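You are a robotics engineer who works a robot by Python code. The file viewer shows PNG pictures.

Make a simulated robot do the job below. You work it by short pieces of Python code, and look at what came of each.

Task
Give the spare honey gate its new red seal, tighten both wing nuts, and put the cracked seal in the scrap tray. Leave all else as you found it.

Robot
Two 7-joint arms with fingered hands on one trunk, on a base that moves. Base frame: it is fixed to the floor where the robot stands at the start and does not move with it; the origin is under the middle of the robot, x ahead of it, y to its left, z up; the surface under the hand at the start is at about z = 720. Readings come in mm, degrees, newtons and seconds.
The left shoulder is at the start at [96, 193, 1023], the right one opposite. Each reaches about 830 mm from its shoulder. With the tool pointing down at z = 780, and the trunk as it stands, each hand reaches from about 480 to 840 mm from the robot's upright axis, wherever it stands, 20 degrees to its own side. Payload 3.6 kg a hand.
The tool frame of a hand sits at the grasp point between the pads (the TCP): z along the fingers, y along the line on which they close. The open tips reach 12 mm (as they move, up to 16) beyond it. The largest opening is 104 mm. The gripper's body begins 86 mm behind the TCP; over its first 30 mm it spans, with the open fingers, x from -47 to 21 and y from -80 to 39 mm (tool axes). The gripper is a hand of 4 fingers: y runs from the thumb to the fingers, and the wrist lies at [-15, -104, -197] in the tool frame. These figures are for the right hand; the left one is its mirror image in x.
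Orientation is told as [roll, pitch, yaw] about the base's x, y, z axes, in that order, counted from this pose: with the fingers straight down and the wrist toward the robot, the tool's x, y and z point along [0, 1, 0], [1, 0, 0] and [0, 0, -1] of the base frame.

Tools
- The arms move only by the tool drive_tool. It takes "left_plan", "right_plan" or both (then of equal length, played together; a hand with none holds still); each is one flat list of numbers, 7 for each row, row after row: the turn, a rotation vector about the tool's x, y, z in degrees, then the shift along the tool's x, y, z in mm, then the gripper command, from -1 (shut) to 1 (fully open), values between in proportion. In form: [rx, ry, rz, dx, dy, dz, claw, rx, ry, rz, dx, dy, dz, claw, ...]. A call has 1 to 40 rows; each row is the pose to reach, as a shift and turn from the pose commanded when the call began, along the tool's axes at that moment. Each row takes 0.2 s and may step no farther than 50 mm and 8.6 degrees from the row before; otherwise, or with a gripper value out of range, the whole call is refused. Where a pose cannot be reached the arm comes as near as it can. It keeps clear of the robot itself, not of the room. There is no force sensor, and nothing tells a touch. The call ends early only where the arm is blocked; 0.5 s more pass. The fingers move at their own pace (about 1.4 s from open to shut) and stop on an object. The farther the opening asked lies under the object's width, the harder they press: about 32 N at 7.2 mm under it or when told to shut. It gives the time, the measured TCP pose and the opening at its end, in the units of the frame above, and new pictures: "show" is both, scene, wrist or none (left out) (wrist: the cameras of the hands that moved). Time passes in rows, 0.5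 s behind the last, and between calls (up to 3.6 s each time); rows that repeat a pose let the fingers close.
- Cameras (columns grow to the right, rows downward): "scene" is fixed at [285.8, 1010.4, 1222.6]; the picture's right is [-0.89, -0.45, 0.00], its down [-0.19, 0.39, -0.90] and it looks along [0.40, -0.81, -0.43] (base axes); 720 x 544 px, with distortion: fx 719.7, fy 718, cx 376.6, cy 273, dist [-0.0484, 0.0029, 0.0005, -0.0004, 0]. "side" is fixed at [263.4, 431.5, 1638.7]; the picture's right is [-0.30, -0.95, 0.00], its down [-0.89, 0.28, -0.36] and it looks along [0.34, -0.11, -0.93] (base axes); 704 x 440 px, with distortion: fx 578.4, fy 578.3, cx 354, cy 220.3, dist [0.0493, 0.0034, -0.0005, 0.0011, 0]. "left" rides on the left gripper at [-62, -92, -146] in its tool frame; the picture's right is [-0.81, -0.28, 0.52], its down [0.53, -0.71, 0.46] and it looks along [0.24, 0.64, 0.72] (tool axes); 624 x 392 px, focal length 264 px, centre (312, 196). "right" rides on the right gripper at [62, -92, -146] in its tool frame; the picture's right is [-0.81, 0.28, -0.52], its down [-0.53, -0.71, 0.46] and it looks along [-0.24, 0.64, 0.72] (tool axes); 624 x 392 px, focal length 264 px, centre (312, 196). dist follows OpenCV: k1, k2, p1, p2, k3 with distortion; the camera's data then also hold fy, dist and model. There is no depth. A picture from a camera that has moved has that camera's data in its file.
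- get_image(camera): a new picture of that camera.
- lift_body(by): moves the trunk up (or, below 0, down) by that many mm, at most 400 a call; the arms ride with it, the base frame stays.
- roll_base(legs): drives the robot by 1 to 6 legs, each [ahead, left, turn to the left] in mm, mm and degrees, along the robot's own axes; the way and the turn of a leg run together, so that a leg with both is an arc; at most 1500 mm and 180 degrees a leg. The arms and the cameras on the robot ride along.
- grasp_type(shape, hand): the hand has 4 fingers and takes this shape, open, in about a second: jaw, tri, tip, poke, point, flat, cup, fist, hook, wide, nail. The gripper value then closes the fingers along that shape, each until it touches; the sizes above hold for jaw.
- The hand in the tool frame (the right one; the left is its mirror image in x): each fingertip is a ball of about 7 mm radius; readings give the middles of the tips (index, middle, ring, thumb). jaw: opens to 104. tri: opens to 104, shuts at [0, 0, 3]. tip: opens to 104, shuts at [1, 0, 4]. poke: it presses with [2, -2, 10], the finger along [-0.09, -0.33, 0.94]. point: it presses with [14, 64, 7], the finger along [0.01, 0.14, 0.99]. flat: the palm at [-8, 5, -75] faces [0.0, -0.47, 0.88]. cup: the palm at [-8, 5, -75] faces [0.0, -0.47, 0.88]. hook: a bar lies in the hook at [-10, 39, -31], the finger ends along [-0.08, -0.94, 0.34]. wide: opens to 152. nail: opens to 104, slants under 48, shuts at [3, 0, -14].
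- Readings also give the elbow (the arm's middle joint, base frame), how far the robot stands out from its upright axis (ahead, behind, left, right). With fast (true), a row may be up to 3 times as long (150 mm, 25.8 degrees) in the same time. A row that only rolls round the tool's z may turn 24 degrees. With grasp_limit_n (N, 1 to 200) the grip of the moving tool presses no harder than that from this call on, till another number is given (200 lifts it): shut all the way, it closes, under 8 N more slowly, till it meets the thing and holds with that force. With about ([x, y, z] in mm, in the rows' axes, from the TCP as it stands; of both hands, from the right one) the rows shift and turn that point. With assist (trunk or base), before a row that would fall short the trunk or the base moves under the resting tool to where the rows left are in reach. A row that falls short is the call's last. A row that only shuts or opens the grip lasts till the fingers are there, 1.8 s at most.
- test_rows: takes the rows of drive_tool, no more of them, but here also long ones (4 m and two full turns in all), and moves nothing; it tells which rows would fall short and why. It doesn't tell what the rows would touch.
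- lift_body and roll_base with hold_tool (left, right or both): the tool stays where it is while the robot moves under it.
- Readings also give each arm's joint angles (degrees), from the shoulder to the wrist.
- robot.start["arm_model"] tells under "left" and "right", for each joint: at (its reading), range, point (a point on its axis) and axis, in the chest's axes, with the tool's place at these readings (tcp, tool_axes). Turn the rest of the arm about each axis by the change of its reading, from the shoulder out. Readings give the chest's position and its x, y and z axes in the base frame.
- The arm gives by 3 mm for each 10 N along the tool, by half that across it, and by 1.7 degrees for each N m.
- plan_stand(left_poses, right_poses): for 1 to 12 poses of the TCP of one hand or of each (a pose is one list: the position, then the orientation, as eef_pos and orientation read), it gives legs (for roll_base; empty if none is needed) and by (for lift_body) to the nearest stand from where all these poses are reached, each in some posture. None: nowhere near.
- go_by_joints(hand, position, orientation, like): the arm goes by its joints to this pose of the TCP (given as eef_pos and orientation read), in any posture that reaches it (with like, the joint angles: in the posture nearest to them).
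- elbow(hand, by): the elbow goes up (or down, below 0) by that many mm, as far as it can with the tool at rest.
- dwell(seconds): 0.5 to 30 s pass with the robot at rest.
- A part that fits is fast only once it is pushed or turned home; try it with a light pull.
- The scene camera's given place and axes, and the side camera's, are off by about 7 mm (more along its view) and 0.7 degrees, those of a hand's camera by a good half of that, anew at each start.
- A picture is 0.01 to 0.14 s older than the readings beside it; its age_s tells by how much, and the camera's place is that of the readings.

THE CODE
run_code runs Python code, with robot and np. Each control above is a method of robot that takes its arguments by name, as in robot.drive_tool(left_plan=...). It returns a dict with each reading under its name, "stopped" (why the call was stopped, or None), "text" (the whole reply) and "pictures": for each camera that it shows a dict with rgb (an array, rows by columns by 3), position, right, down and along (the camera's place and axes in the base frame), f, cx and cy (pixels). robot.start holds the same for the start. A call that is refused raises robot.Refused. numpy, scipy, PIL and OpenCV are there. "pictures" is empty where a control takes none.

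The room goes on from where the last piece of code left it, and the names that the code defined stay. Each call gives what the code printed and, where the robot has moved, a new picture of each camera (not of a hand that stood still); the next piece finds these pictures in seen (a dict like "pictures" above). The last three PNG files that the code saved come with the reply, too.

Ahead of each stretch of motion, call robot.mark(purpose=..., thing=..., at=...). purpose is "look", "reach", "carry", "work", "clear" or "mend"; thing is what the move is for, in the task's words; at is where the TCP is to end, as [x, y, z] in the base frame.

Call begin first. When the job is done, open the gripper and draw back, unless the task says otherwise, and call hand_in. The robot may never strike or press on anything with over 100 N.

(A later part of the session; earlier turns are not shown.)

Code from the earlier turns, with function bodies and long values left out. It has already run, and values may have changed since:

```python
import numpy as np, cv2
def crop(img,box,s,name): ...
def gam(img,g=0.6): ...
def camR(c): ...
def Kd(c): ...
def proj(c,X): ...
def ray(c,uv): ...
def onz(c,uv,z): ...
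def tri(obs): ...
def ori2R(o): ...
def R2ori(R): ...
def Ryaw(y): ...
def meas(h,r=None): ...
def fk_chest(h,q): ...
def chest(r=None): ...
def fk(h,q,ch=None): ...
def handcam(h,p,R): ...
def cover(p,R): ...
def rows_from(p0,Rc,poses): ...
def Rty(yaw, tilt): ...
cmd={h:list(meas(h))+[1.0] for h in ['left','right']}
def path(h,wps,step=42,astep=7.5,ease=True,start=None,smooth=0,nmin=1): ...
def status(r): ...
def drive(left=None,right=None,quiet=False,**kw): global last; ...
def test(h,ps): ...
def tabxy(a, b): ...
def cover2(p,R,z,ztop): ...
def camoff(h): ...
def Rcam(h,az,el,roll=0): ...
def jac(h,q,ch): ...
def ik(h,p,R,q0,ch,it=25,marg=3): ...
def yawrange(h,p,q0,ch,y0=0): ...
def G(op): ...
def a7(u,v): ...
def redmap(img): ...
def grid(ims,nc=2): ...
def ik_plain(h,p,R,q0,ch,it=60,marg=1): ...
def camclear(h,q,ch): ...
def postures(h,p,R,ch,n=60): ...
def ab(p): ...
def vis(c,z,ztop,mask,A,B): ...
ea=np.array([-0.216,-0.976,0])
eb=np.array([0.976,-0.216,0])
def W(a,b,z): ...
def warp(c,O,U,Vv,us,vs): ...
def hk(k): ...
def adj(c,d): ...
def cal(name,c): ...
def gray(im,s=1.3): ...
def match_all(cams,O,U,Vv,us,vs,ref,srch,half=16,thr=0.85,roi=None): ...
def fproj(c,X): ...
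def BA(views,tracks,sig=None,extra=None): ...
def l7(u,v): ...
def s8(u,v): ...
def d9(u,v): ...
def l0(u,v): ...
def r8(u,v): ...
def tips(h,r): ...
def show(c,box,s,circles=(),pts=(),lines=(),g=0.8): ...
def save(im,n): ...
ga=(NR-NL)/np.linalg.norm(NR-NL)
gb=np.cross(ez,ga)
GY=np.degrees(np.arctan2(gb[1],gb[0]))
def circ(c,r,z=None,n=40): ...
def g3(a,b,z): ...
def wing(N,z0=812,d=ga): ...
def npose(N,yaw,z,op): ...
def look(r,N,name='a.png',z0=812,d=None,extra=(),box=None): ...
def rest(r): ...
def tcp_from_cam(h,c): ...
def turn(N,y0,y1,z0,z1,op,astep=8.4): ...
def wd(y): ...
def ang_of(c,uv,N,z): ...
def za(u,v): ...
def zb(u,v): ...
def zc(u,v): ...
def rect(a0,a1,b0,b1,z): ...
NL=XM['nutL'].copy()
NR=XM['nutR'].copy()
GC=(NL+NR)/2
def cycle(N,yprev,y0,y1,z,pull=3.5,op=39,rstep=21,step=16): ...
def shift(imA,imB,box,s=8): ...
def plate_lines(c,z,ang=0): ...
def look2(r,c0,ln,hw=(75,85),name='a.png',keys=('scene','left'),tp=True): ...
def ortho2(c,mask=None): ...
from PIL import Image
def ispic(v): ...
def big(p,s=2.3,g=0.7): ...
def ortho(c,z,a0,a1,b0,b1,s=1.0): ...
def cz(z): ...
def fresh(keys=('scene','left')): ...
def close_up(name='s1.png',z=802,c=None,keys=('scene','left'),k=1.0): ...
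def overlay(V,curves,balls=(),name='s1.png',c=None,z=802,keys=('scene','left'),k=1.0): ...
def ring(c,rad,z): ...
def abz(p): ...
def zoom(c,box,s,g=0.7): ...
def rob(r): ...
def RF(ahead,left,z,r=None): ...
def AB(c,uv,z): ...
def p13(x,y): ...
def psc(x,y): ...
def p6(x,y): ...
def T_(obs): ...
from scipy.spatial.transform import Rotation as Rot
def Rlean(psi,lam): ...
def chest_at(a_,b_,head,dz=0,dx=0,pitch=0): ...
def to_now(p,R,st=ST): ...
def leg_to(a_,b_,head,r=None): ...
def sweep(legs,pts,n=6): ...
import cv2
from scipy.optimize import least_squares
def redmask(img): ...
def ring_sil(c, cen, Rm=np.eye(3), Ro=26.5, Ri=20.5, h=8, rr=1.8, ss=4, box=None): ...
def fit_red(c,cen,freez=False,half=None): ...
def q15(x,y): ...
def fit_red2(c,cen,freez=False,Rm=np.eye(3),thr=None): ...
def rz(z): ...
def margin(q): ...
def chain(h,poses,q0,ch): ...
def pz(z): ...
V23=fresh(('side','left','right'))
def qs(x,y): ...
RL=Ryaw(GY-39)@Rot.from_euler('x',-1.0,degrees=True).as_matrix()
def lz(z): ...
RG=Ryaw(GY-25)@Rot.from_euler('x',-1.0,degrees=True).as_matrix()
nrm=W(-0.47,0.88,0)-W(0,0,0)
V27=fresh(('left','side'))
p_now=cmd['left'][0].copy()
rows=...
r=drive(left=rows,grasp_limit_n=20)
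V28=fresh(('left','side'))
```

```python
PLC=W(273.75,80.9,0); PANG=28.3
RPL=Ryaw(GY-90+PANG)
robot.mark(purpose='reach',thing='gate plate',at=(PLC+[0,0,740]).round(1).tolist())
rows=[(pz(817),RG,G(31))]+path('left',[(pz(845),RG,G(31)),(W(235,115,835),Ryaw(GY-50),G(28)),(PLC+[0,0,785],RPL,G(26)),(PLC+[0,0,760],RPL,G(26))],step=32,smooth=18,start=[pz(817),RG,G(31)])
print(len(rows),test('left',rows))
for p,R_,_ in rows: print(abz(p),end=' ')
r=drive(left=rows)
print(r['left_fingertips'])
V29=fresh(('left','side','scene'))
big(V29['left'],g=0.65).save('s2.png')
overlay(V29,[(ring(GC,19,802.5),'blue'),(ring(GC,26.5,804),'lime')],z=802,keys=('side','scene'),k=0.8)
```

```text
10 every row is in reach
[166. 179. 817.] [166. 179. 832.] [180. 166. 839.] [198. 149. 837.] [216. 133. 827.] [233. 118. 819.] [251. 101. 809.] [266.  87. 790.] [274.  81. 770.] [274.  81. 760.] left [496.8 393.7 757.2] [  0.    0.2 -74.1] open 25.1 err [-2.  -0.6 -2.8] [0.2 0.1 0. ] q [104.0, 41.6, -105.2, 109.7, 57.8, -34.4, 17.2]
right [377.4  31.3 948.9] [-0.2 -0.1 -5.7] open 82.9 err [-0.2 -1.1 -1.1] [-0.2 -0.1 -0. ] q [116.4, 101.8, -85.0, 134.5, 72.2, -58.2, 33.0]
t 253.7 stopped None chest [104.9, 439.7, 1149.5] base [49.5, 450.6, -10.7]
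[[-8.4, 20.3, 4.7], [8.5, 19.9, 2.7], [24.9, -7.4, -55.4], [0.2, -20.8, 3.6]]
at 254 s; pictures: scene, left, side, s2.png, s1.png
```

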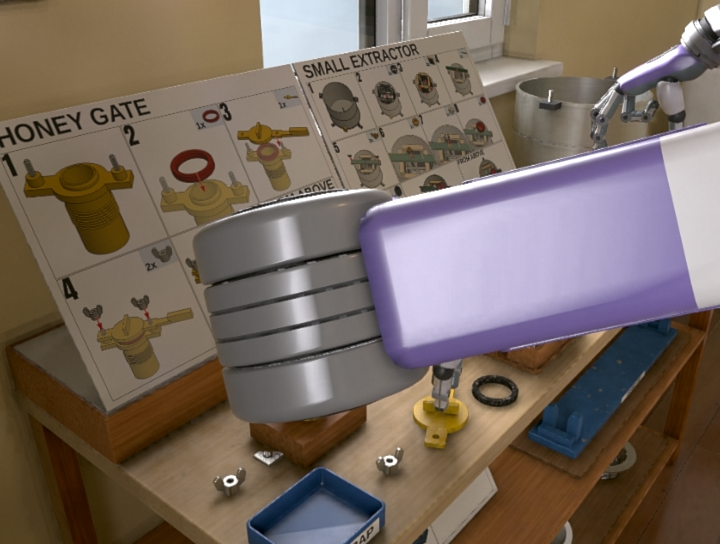

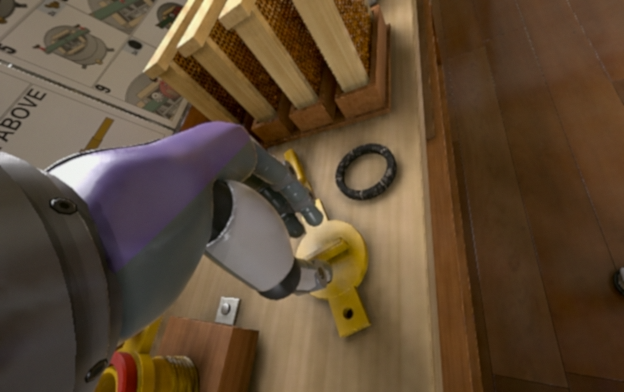

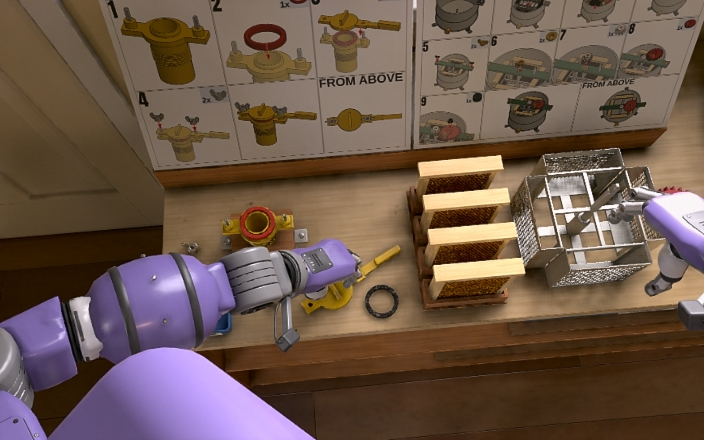

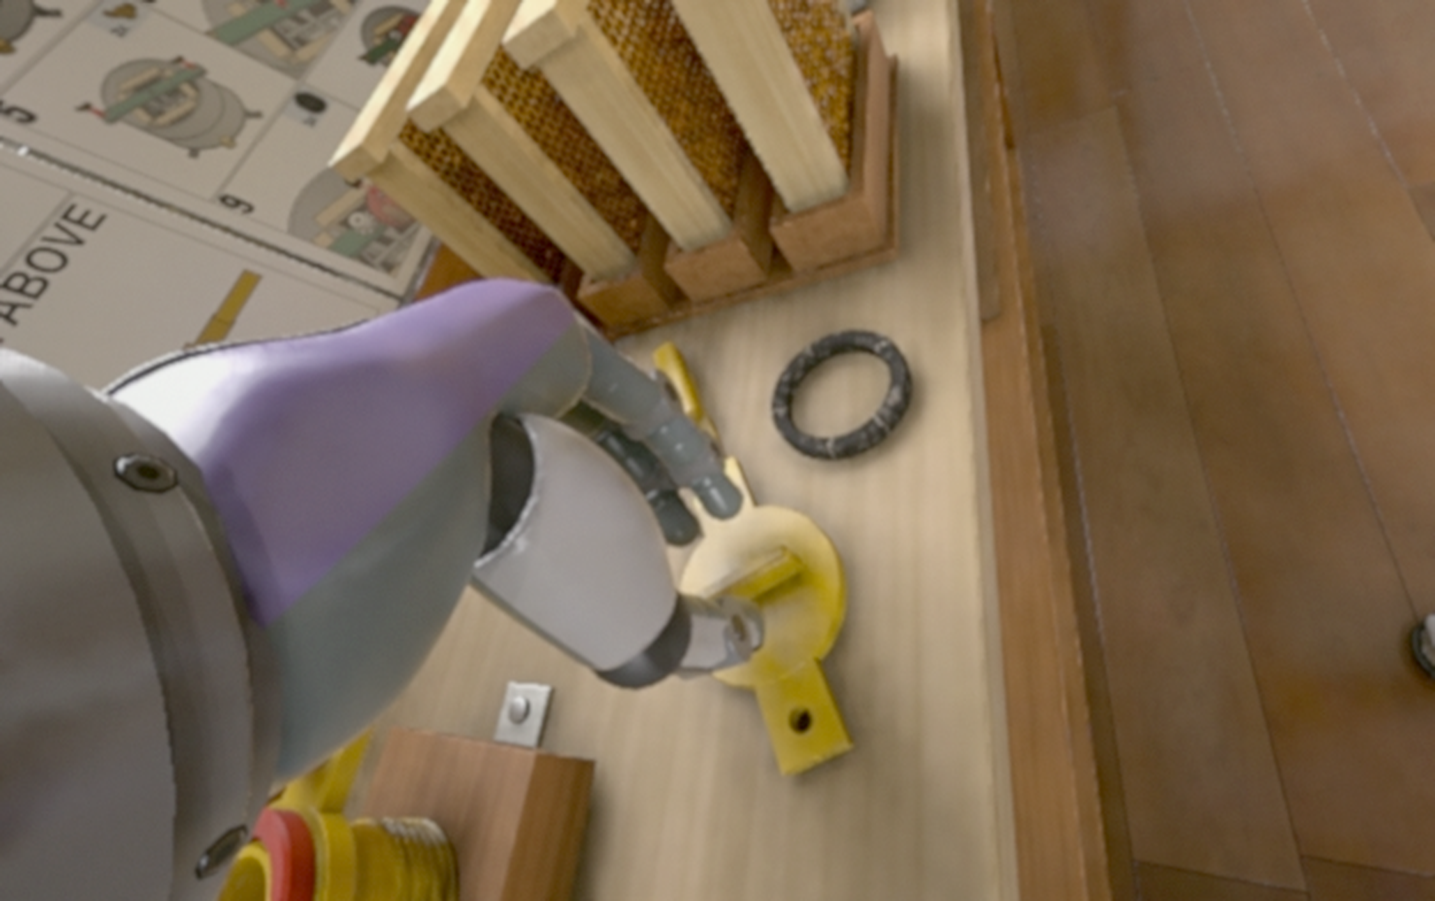

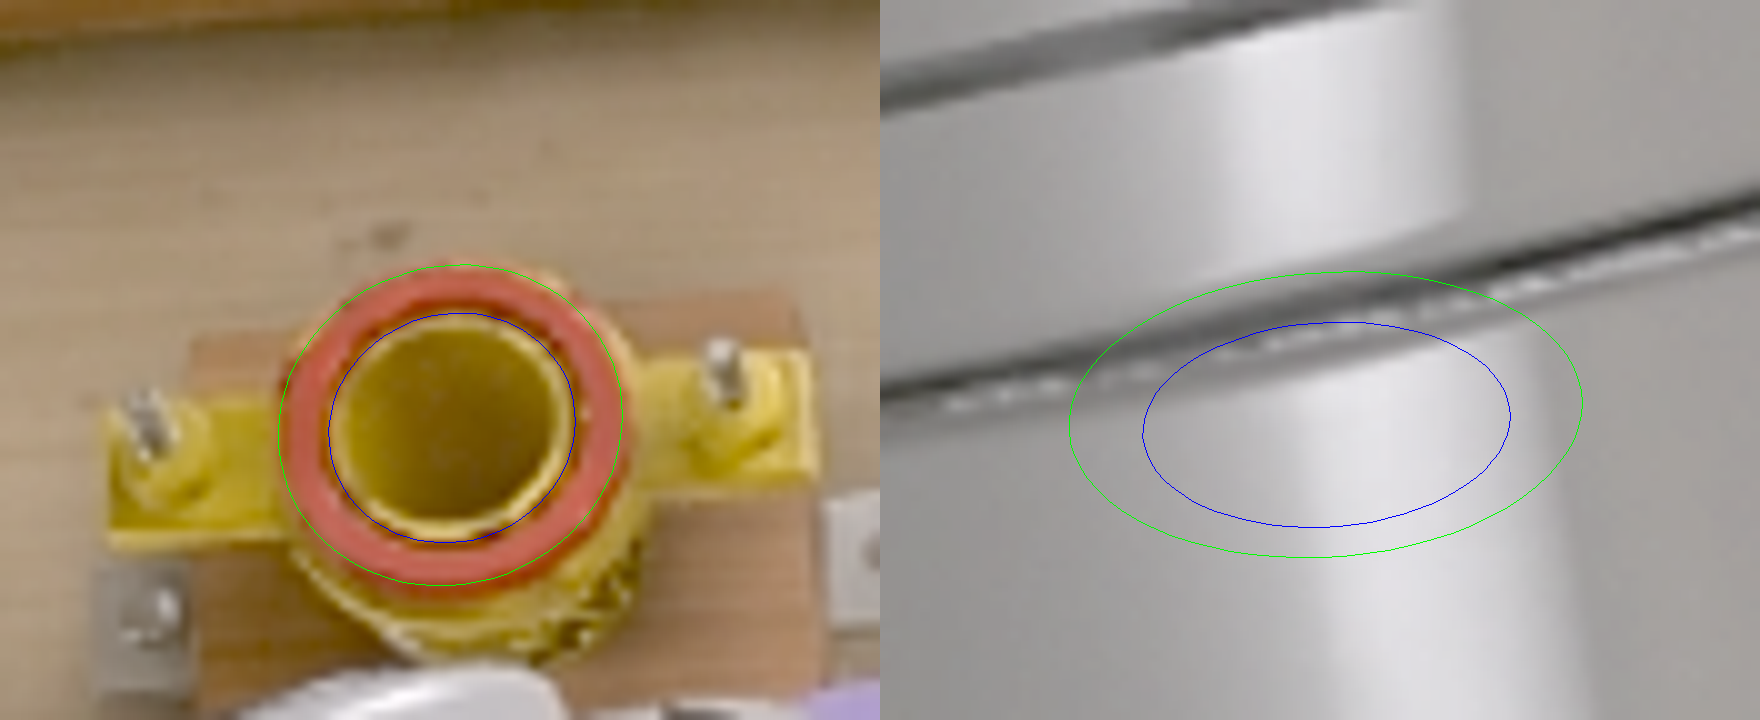

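```python
def plate_curves(c,Rp,col='red'):
    # c: centre of the plate's top face; Rp columns: along handle, across, up
    t=np.linspace(0,2*np.pi,49); f=lambda X:np.array(X,float)@Rp.T+c
    cir=lambda x0,rad,z=0:np.stack([x0+rad*np.cos(t),rad*np.sin(t),z+0*t],1)
    out=[cir(0,30.5),cir(44,3.5),cir(-44,3.5),[(-28.5,11,0),(-55,11,0),(-55,-11,0),(-28.5,-11,0)],[(28.5,11,0),(55,11,0),(55,-11,0),(28.5,-11,0)],
         [(2.5,20,13.3),(-2.5,20,13.3),(-2.5,-20,13.3),(2.5,-20,13.3),(2.5,20,13.3)],[(55,0,0),(85,0,0)],[(85,0,8),(127,0,8)]]
    return [(f(X),col) for X in out]
def Rplate(ang,pitch=0,rollp=0): # ang to the gate axis; pitch>0: handle down
    Rb=np.stack([ga/np.linalg.norm(ga),gb/np.linalg.norm(gb),[0,0,1.]],1)
    return Rb@Rot.from_euler('ZYX',[ang,pitch,rollp],degrees=True).as_matrix()
print(np.round(ga,4),np.round(gb,4),np.round(ea,4),np.round(eb,4), np.linalg.det(Rplate(0)))
cv_=plate_curves(PLC+[0,0,729.5],Rplate(PANG))
overlay(V29,cv_,c=PLC,z=730,keys=('scene','left'),k=1.45)
overlay(V29,cv_,c=PLC+[10,-25,0],z=730,keys=('side',),k=1.2,name='s2.png')
```

```text
[-0.2 -1.   0. ] [ 1.  -0.2  0. ] [-0.2 -1.   0. ] [ 1.  -0.2  0. ] 1.0
at 254 s; pictures: s1.png, s2.png
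```

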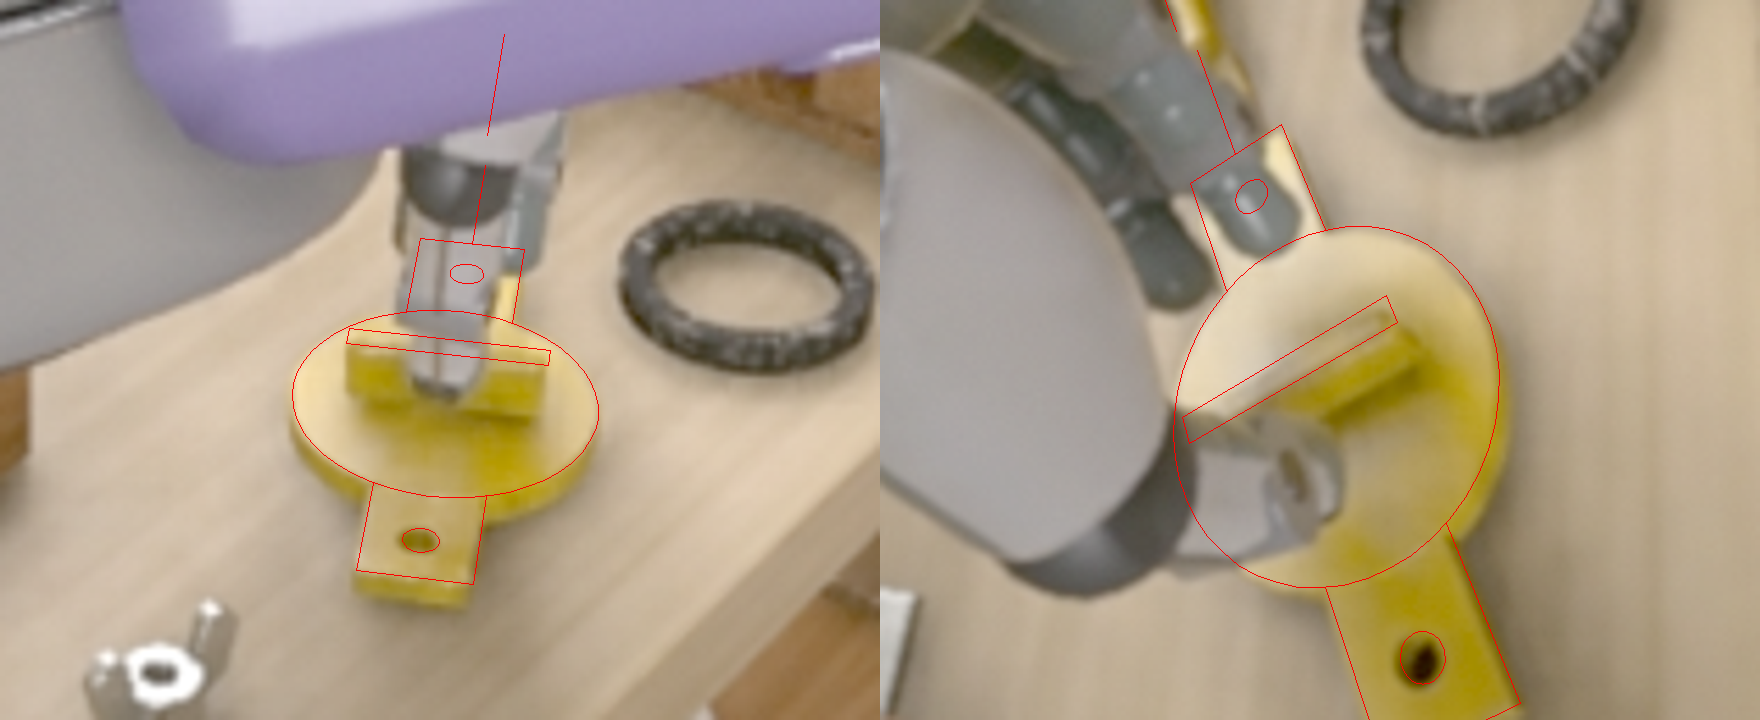

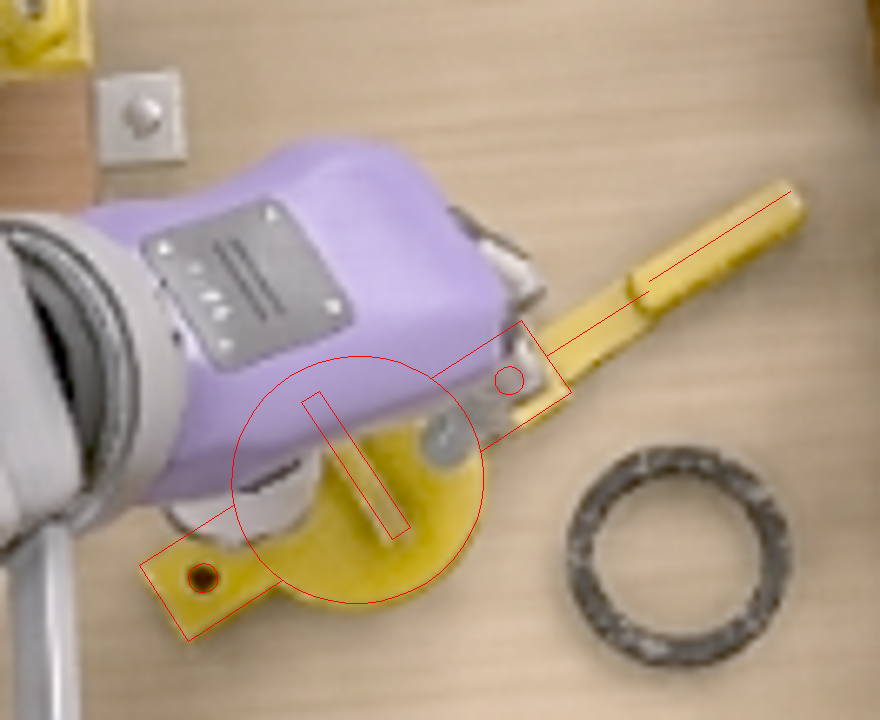

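```python
def plz(z): return PLC+0.4*np.r_[RPL[:2,1],0]+np.array([0,0,z])
rows=[(plz(z),RPL,G(20)) for z in (753,746,741.5,740)]+[(plz(740),RPL,-1),(plz(740),RPL,-1)]
r=drive(left=rows,grasp_limit_n=24)
print(r['left_fingertips'])
V30=fresh(('left',))
robot.mark(purpose='carry',thing='gate plate',at=[618.2,478.8,823])
rows=[(plz(z),RPL,-1) for z in (743,750,762,774,780)]
r=drive(left=rows)
print(r['left_fingertips'])
V31=fresh(('left','side','scene'))
cv_=plate_curves(PLC+[0,0,769.5],Rplate(PANG))
overlay(V31,cv_,c=PLC,z=770,keys=('scene','left'),k=1.45)
overlay(V31,cv_,c=PLC+[10,-25,0],z=770,keys=('side',),k=1.2,name='s2.png')
overlay(V30,plate_curves(PLC+[0,0,729.5],Rplate(PANG)),c=PLC,z=730,keys=('left',),k=1.45,name='s3.png')
```

```text
left [498.8 394.9 739. ] [  0.    0.1 -74.1] open 1.3 err [-0.1  0.9 -1. ] [0.1 0.  0. ] q [101.7, 40.6, -105.4, 107.2, 56.3, -32.7, 16.8]
right [377.4  31.3 948.8] [-0.2 -0.1 -5.7] open 82.9 err [-0.2 -1.1 -1.2] [-0.2 -0.1 -0. ] q [116.4, 101.8, -85.0, 134.5, 72.2, -58.2, 33.0]
t 256.4 stopped None chest [104.9, 439.7, 1149.5] base [49.5, 450.6, -10.7]
[[-9.3, 6.2, 4.3], [5.9, 6.4, 3.1], [24.9, -7.2, -62.9], [-0.8, -8.9, 2.0]]
left [498.8 394.1 779.2] [  0.    0.2 -74.1] open 1.2 err [-0.1  0.1 -0.8] [0.2 0.1 0. ] q [107.1, 42.4, -105.1, 111.9, 60.3, -36.0, 17.4]
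right [377.4  31.3 948.8] [-0.2 -0.1 -5.7] open 82.9 err [-0.2 -1.1 -1.2] [-0.2 -0.1 -0. ] q [116.4, 101.8, -84.9, 134.5, 72.3, -58.3, 33.0]
t 257.8 stopped None chest [105.0, 439.6, 1149.0] base [49.5, 450.6, -10.7]
[[-9.3, 6.2, 4.3], [5.9, 6.4, 3.1], [25.3, -5.0, -64.7], [-0.8, -8.9, 2.0]]
at 258 s; pictures: scene, left, side, s1.png, s2.png, s3.png
```

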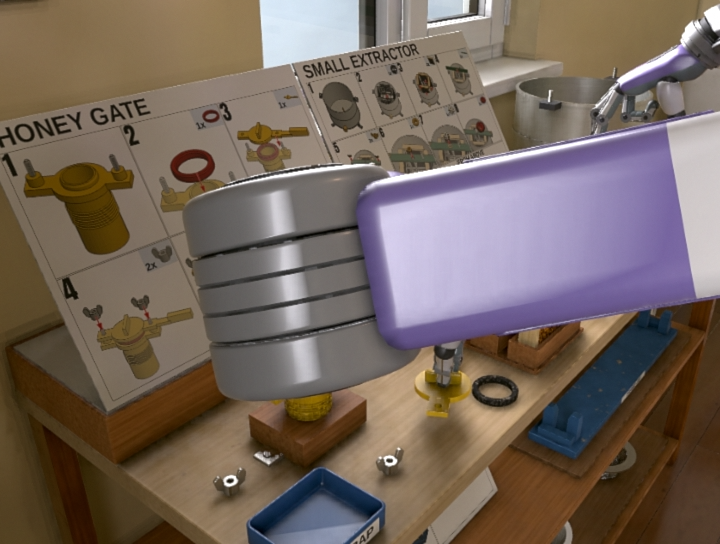

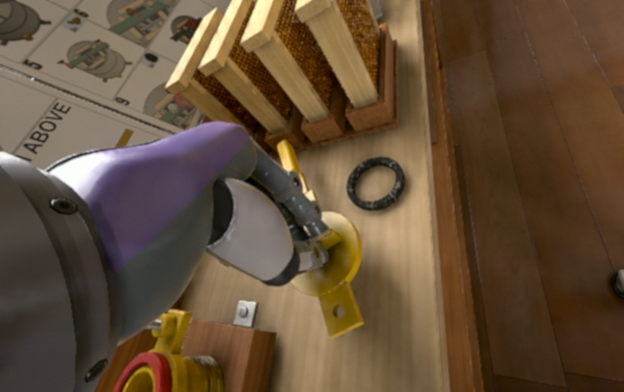

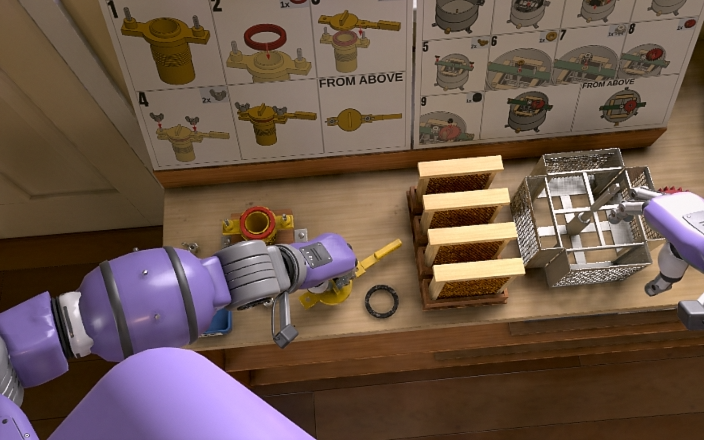

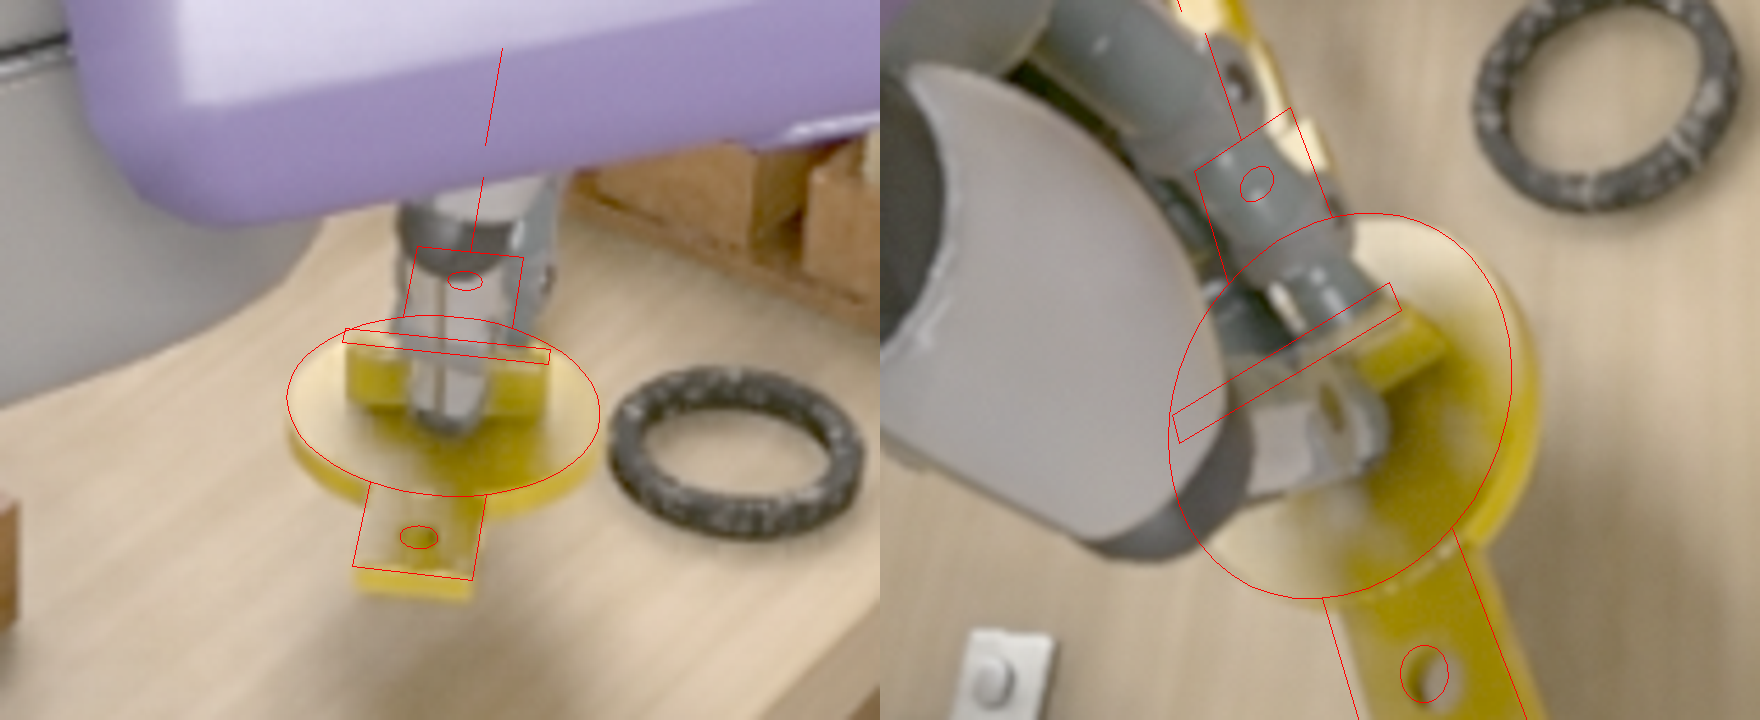

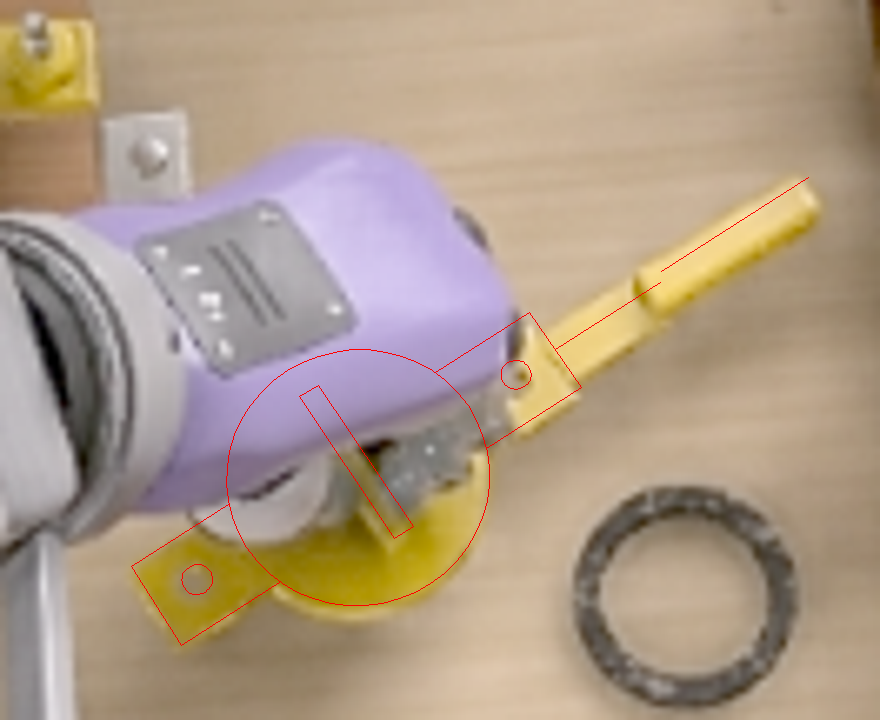

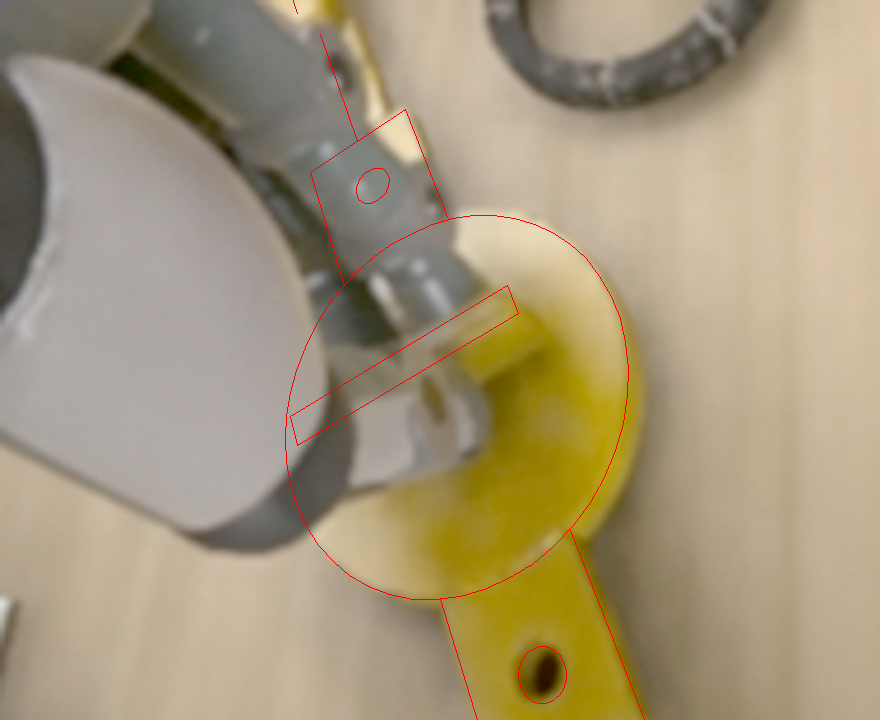

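```python
from scipy.ndimage import map_coordinates, gaussian_filter
def plate_edges():
    E=[]  # (point, tangent, outward normal (3d, horizontal), is_top)
    for a in np.radians(np.r_[np.arange(26,156,6),np.arange(206,336,6)]):
        E.append(((30.5*np.cos(a),30.5*np.sin(a)),(-np.sin(a),np.cos(a)),(np.cos(a),np.sin(a)),0,-6))
    for s in (-1,1):
        for x in np.arange(32,54,3.):
            for y in (-1,1): E.append(((s*x,11*y),(1,0),(0,y),0,-6))
        for y in (-8,-4,0,4,8):
            if s<0: E.append(((55*s,y),(0,1),(s,0),0,-6))
    for x in np.arange(58,84,4.):
        for y in (-1,1): E.append(((x,HW1*y),(1,0),(0,y),0,-6))
    for x in np.arange(90,124,4.):
        for y in (-1,1): E.append(((x,HW2*y),(1,0),(0,y),HH,-6))
    return E
HW1,HW2,HH=6.0,4.5,6.0
def occl(c):
    f=gaussian_filter(c['rgb'].astype(float),(0.7,0.7,0))
    warm=(f[...,0]-f[...,2])/(f[...,0]+f[...,2]+10)
    return cv2.dilate((warm<0.10).astype(np.uint8),np.ones((5,5),np.uint8))>0
def edge_obs(c,cen,Rp,rng=2.5):
    f=gaussian_filter(c['rgb'].astype(float),(0.6,0.6,0))
    feat=np.dstack([(f[...,1]-f[...,2])/(f[...,1]+f[...,2]+10)*400,f.mean(-1)*0.6])
    oc=occl(c); cp=np.array(c['position']); obs=[]
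    for (x,y),tg,nm,zt,zb in plate_edges():
        Xt=Rp@np.array([x,y,zt])+cen
        facing=(Rp@np.array([nm[0],nm[1],0]))@(cp-Xt)>0
        loc=np.array([x,y,zb if facing else zt],float); X=Rp@loc+cen
        u=np.array(proj(c,np.array([X,X+Rp@np.array([tg[0],tg[1],0.]),X+Rp@np.array([nm[0],nm[1],0.])]))).reshape(3,2)
        t=u[1]-u[0]; t/=np.linalg.norm(t); n=np.array([-t[1],t[0]]); n*=np.sign(n@(u[2]-u[0]))
        if not(3<u[0,0]<oc.shape[1]-4 and 3<u[0,1]<oc.shape[0]-4) or oc[int(round(u[0,1])),int(round(u[0,0]))]: continue
        s=np.arange(-rng-1,rng+1.01,0.25); Q=u[0]+s[:,None]*n
        pr_=np.mean([np.stack([map_coordinates(feat[...,k],[Q[:,1]+d*t[1],Q[:,0]+d*t[0]],order=1) for k in (0,1)],1) for d in (-1,0,1)],0)
        gr=pr_[:-4]-pr_[4:]; sc_=np.maximum(gr[:,0],0)+np.abs(gr[:,1])*0.7; ss=s[2:-2]
        k=np.argmax(sc_)
        if sc_[k]<8 or k in(0,len(ss)-1): continue
        w=np.maximum(sc_-0.6*sc_[k],0)*(np.abs(ss-ss[k])<1.3); d=(w*ss).sum()/w.sum()
        obs.append((loc,u[0]+d*n,n))
    return obs
def fit_plate(cams,cen,ang,free=(1,1,1,1,1,1),it=3,pr=(0,0),verbose=True):
    x=np.r_[cen,ang,pr[0],pr[1]]; fr=np.array(free,bool)
    for _ in range(it):
        O=[(c,edge_obs(c,x[:3],Rplate(*x[3:]))) for c in cams]
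        def res(v):
            y=x.copy(); y[fr]=v; Rp=Rplate(*y[3:]); out=[]
            for c,ob in O:
                if not ob: continue
                L=np.array([o_[0] for o_ in ob]); U=np.array([o_[1] for o_ in ob]); N_=np.array([o_[2] for o_ in ob])
                out.append(((np.array(proj(c,L@Rp.T+y[:3])).reshape(-1,2)-U)*N_).sum(1))
            return np.concatenate(out)
        s_=least_squares(res,x[fr],loss='cauchy',f_scale=0.5); x[fr]=s_.x
    if verbose: print('n',[len(ob) for _,ob in O],'med',round(float(np.median(np.abs(s_.fun))),2),'ab',np.round(ab(x[:3]),2).tolist(),'ang,pitch,roll',np.round(x[3:],2).tolist())
    return x
print('on bench'); xb=fit_plate([V29[k] for k in ('left','side','scene')],PLC+[0,0,729.5],PANG)
for k in ('left','side','scene'): fit_plate([V29[k]],PLC+[0,0,729.5],PANG,free=(1,1,0,1,0,0))
fit_plate([V23['side']],PLC+[0,0,729.5],PANG,free=(1,1,0,1,0,0))
print('gripped'); fit_plate([V30['left']],PLC+[0,0,729.5],PANG,free=(1,1,0,1,0,0))
print('lifted'); xl=fit_plate([V31[k] for k in ('left','side','scene')],PLC+[0,0,768.5],PANG)
for k in ('left','side','scene'): fit_plate([V31[k]],xl[:3],xl[3],free=(1,1,0,1,0,0),pr=xl[4:])
cv_=plate_curves(xl[:3],Rplate(*xl[3:]))
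overlay(V31,cv_,c=PLC,z=770,keys=('scene','left'),k=1.7)
overlay(V31,cv_,c=PLC+[10,-25,0],z=770,keys=('side',),k=1.2,name='s2.png')
print(V31['left']['position'], np.round(cmd['left'][0]+cmd['left'][1]@np.array([-62,-92,-146.]),1), robot.get_image(camera='left')['pictures']['left']['position'])
```

```text
on bench
n [88, 79, 63] med 0.54 ab [272.39, 80.34, 730.0] ang,pitch,roll [27.83, -0.61, 0.78]
n [90] med 0.4 ab [272.41, 81.23, 729.5] ang,pitch,roll [27.8, 0.0, 0.0]
n [79] med 0.26 ab [273.8, 80.06, 729.5] ang,pitch,roll [27.79, 0.0, 0.0]
n [65] med 0.27 ab [272.64, 80.24, 729.5] ang,pitch,roll [27.72, 0.0, 0.0]
n [111] med 0.27 ab [273.08, 80.14, 729.5] ang,pitch,roll [27.88, 0.0, 0.0]
gripped
n [79] med 0.62 ab [273.15, 80.86, 729.5] ang,pitch,roll [28.19, 0.0, 0.0]
lifted
n [75, 80, 55] med 0.64 ab [273.68, 80.4, 768.16] ang,pitch,roll [27.7, 1.67, -1.17]
n [71] med 0.53 ab [272.74, 79.35, 768.16] ang,pitch,roll [27.96, 1.67, -1.17]
n [80] med 0.49 ab [273.91, 80.89, 768.16] ang,pitch,roll [27.47, 1.67, -1.17]
n [53] med 0.18 ab [273.86, 80.47, 768.16] ang,pitch,roll [27.44, 1.67, -1.17]
[412.5 467.  926. ] [414.1 465.5 926. ] [413.2 465.2 923.8]
at 258 s; pictures: s1.png, s2.png
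```

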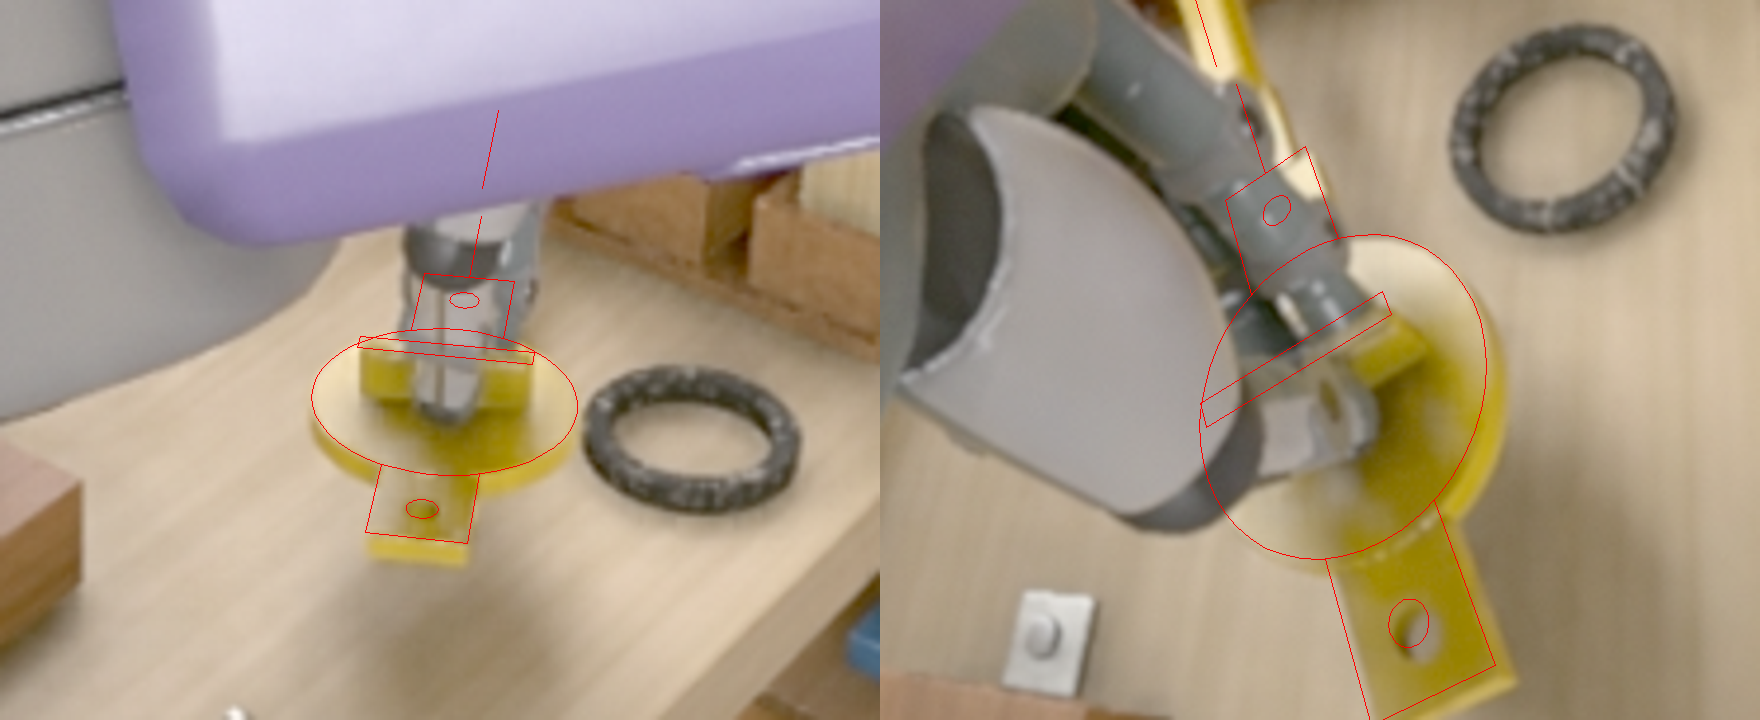

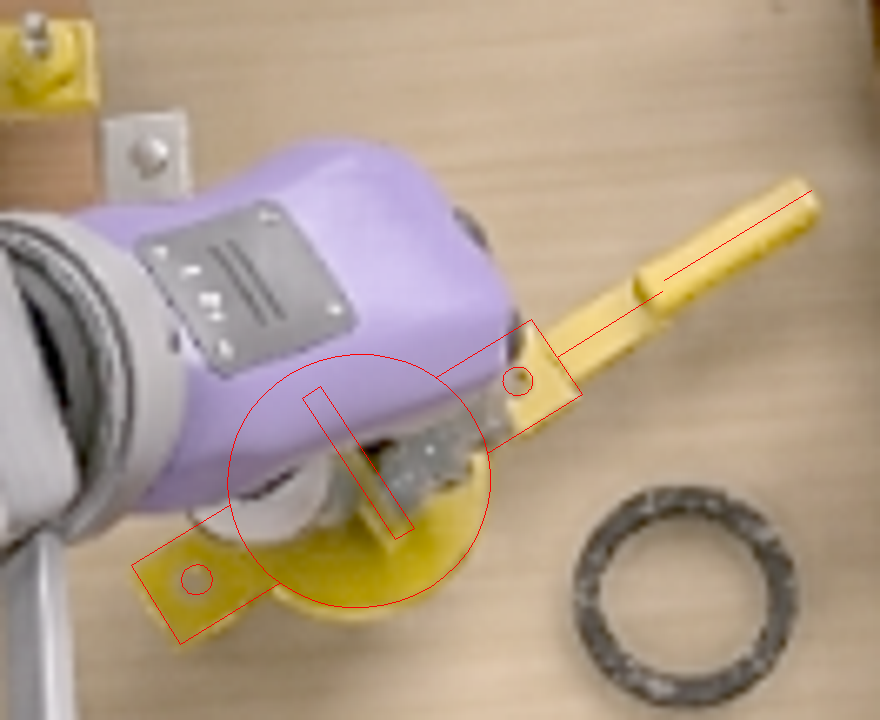

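```python
pT0,RT0=cmd['left'][0].copy(),cmd['left'][1].copy()
xl2=np.r_[xl[:3],27.7,1.3,-0.5]
plate_in_tool=RT0.T@(xl2[:3]-pT0); Rp_in_tool=RT0.T@Rplate(*xl2[3:])
def tool_for(zc,da=0,db=0,ang=0,pitch=0,rollp=0):
    Rt=Rplate(ang,pitch,rollp)@Rp_in_tool.T
    c=np.array([GC[0],GC[1],zc])+da*ga+db*gb
    return c-Rt@plate_in_tool,Rt
pH,RH=tool_for(833.5)
print(np.round(plate_in_tool,1),abz(pH),R2ori(RH))
rows=path('left',[(W(255,105,838),Ryaw(GY-72),-1),(pH+[0,0,12]+12*ga-10*gb,RH,-1),(pH+[0,0,3],RH,-1)],step=28,smooth=18)+[(pH,RH,-1)]
print(len(rows),test('left',rows))
for p,R_,_ in rows: print(abz(p),end=' ')
if test('left',rows).startswith('every'):
    r=drive(left=rows)
    print(r['left_fingertips'])
    V32=fresh(('left','side','scene'))
    stud=lambda N:[(ring(N,3,z_),'lime') for z_ in (806,821)]+[(np.array([[N[0],N[1],806],[N[0],N[1],830.]]),'lime')]
    cv_=plate_curves(np.array([GC[0],GC[1],833.5]),Rplate(0))+stud(NL)+stud(NR)
    overlay(V32,cv_,c=GC-18*ga,z=825,keys=('scene','left'),k=1.45)
    overlay(V32,cv_,c=GC+35*ga,z=830,keys=('side',),k=1.2,name='s2.png')
```

```text
[-0.5 -0.5 11.8] [166. 179. 845.] [   0.5   -1.3 -101.8]
9 every row is in reach
[270.  86. 792.] [261.  97. 816.] [244. 112. 828.] [226. 128. 838.] [209. 143. 849.] [187. 161. 853.] [172. 174. 853.] [166. 179. 848.] [166. 179. 845.] left [620.7 479.5 842.8] [   0.5   -1.3 -101.8] open 1.7 err [ 2.2  1.  -2.6] [ 0. -0.  0.] q [110.3, 42.3, -92.6, 76.2, 121.0, -60.6, -69.4]
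right [377.4  31.3 948.7] [-0.2  0.  -5.7] open 82.9 err [-0.2 -1.1 -1.3] [-0.2  0.  -0. ] q [116.4, 101.8, -84.9, 134.5, 72.2, -58.2, 33.0]
t 259.9 stopped None chest [105.0, 439.7, 1149.3] base [49.5, 450.6, -10.7]
[[-8.4, 7.6, 3.6], [9.6, 5.0, 3.2], [25.5, -3.7, -65.0], [-0.6, -7.7, 1.8]]
at 260 s; pictures: scene, left, side, s1.png, s2.png
```

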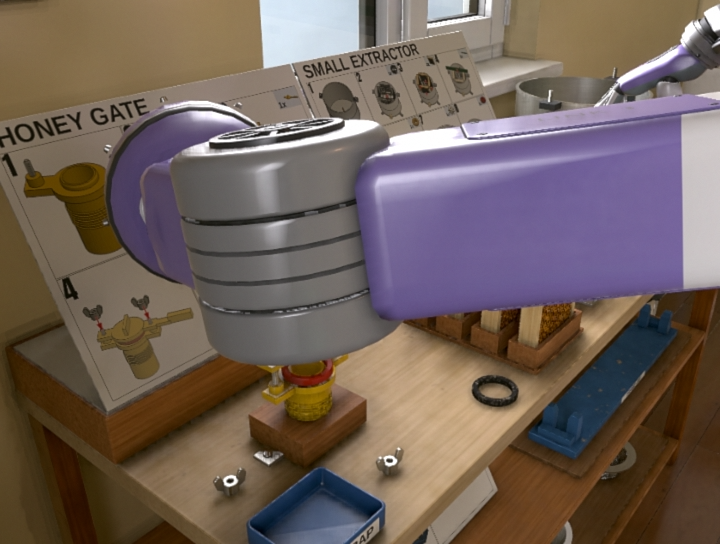

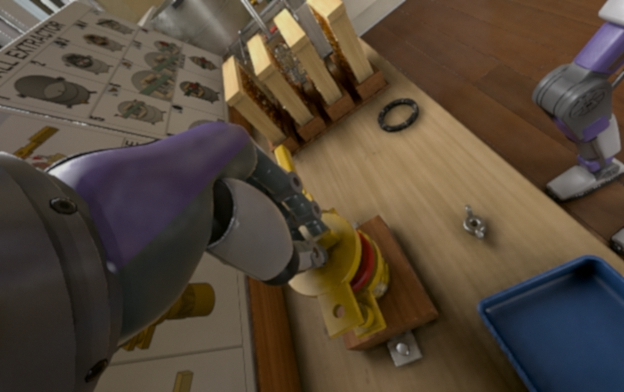

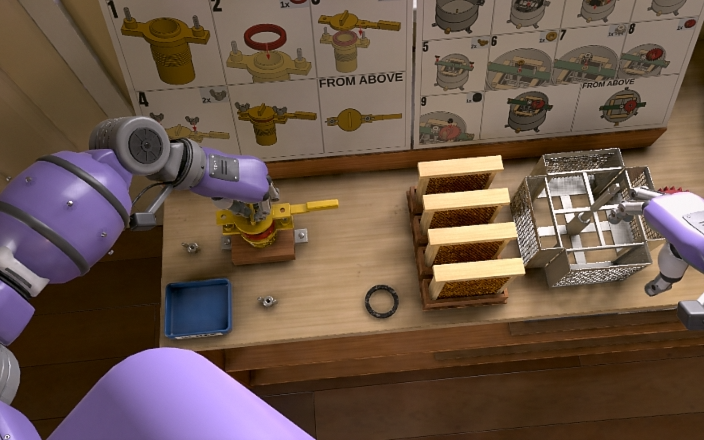

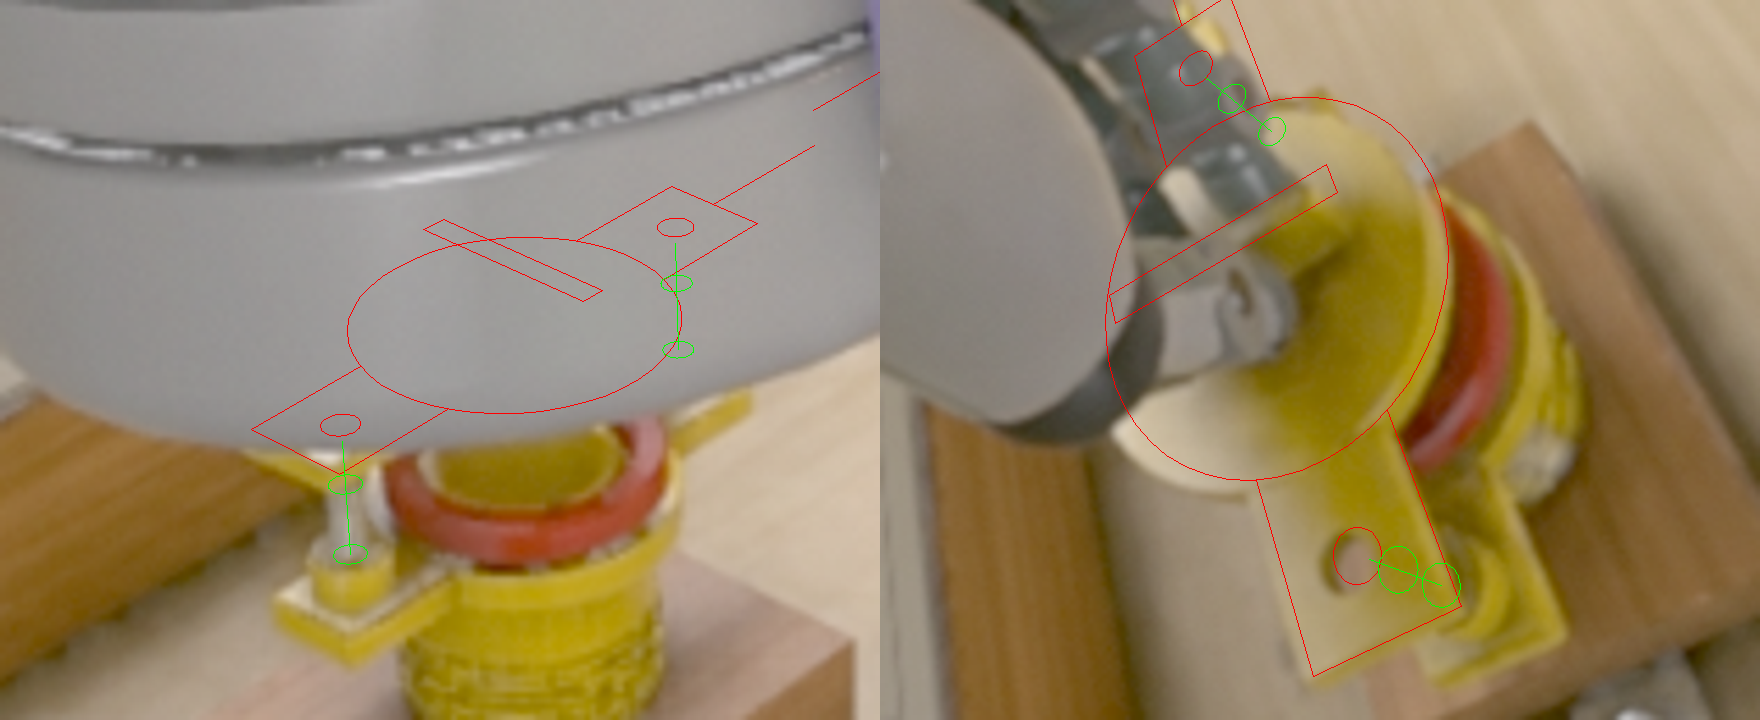

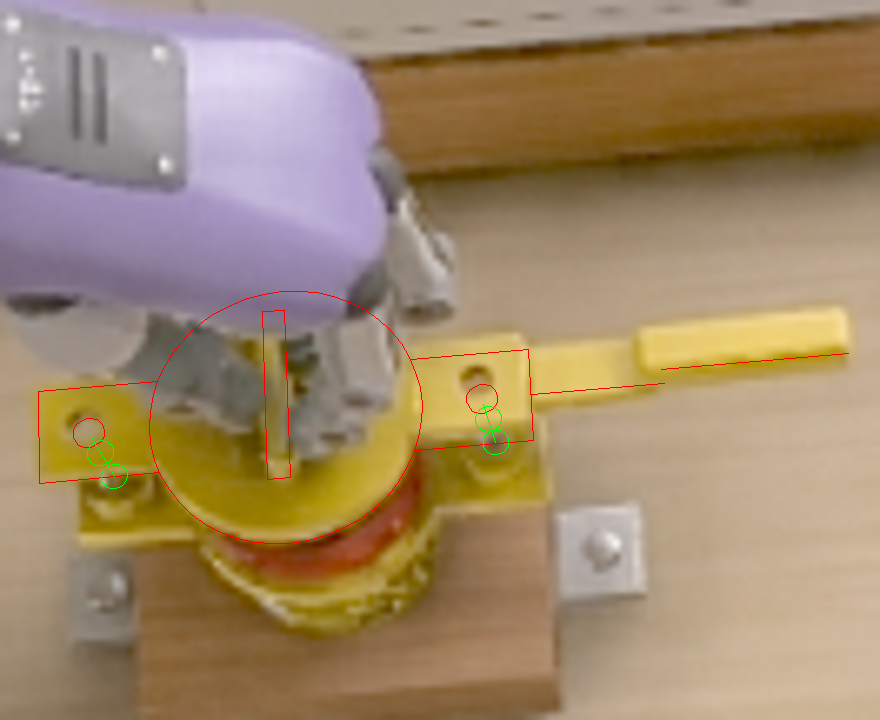

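```python
def avgcam(key,n=1):
    return fresh((key,))[key]
print([robot.get_image(camera='left')['pictures']['left']['position'] for _ in range(3)], np.round(cmd['left'][0]+cmd['left'][1]@np.array([-62,-92,-146.]),1))
x0_=np.array([GC[0],GC[1],833.5])+2.5*gb-1*ga
xs=fit_plate([V32['side']],x0_,1.8,free=(1,1,0,1,0,0),it=4)
xlf=fit_plate([V32['left']],x0_,1.8,free=(1,1,0,1,0,0),it=4)
xa=fit_plate([V32['left'],V32['side'],V32['scene']],xs[:3],xs[3],it=4)
xa2=fit_plate([V32['left'],V32['side']],xs[:3],xs[3],it=4)
print('GC',np.round(ab(GC),2).tolist())
cv_=plate_curves(xa[:3],Rplate(*xa[3:]))+stud(NL)+stud(NR)
overlay(V32,cv_,c=GC-18*ga,z=825,keys=('scene','left'),k=1.45)
overlay(V32,cv_,c=GC+35*ga,z=830,keys=('side',),k=1.2,name='s2.png')
Image.fromarray(np.hstack([gam(c_['rgb'],0.55)[130:345,260:380] for c_ in (V31['left'],V32['left'])])).resize((1200,1075),Image.BICUBIC).save('s3.png')
```

```text
[array([577.2, 584. , 987.2]), array([577.2, 584. , 987.2]), array([577.2, 584. , 987.2])] [576.1 584.7 988.7]
n [89] med 0.47 ab [165.28, 184.07, 833.5] ang,pitch,roll [1.21, 0.0, 0.0]
n [60] med 0.81 ab [164.13, 182.41, 833.5] ang,pitch,roll [1.17, 0.0, 0.0]
n [69, 84, 9] med 0.5 ab [165.02, 183.24, 834.94] ang,pitch,roll [-0.4, -4.72, -7.75]
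n [63, 84] med 0.44 ab [165.05, 183.18, 835.14] ang,pitch,roll [0.5, -2.57, -8.61]
GC [165.38, 179.1, 824.02]
at 260 s; pictures: s1.png, s2.png, s3.png
```

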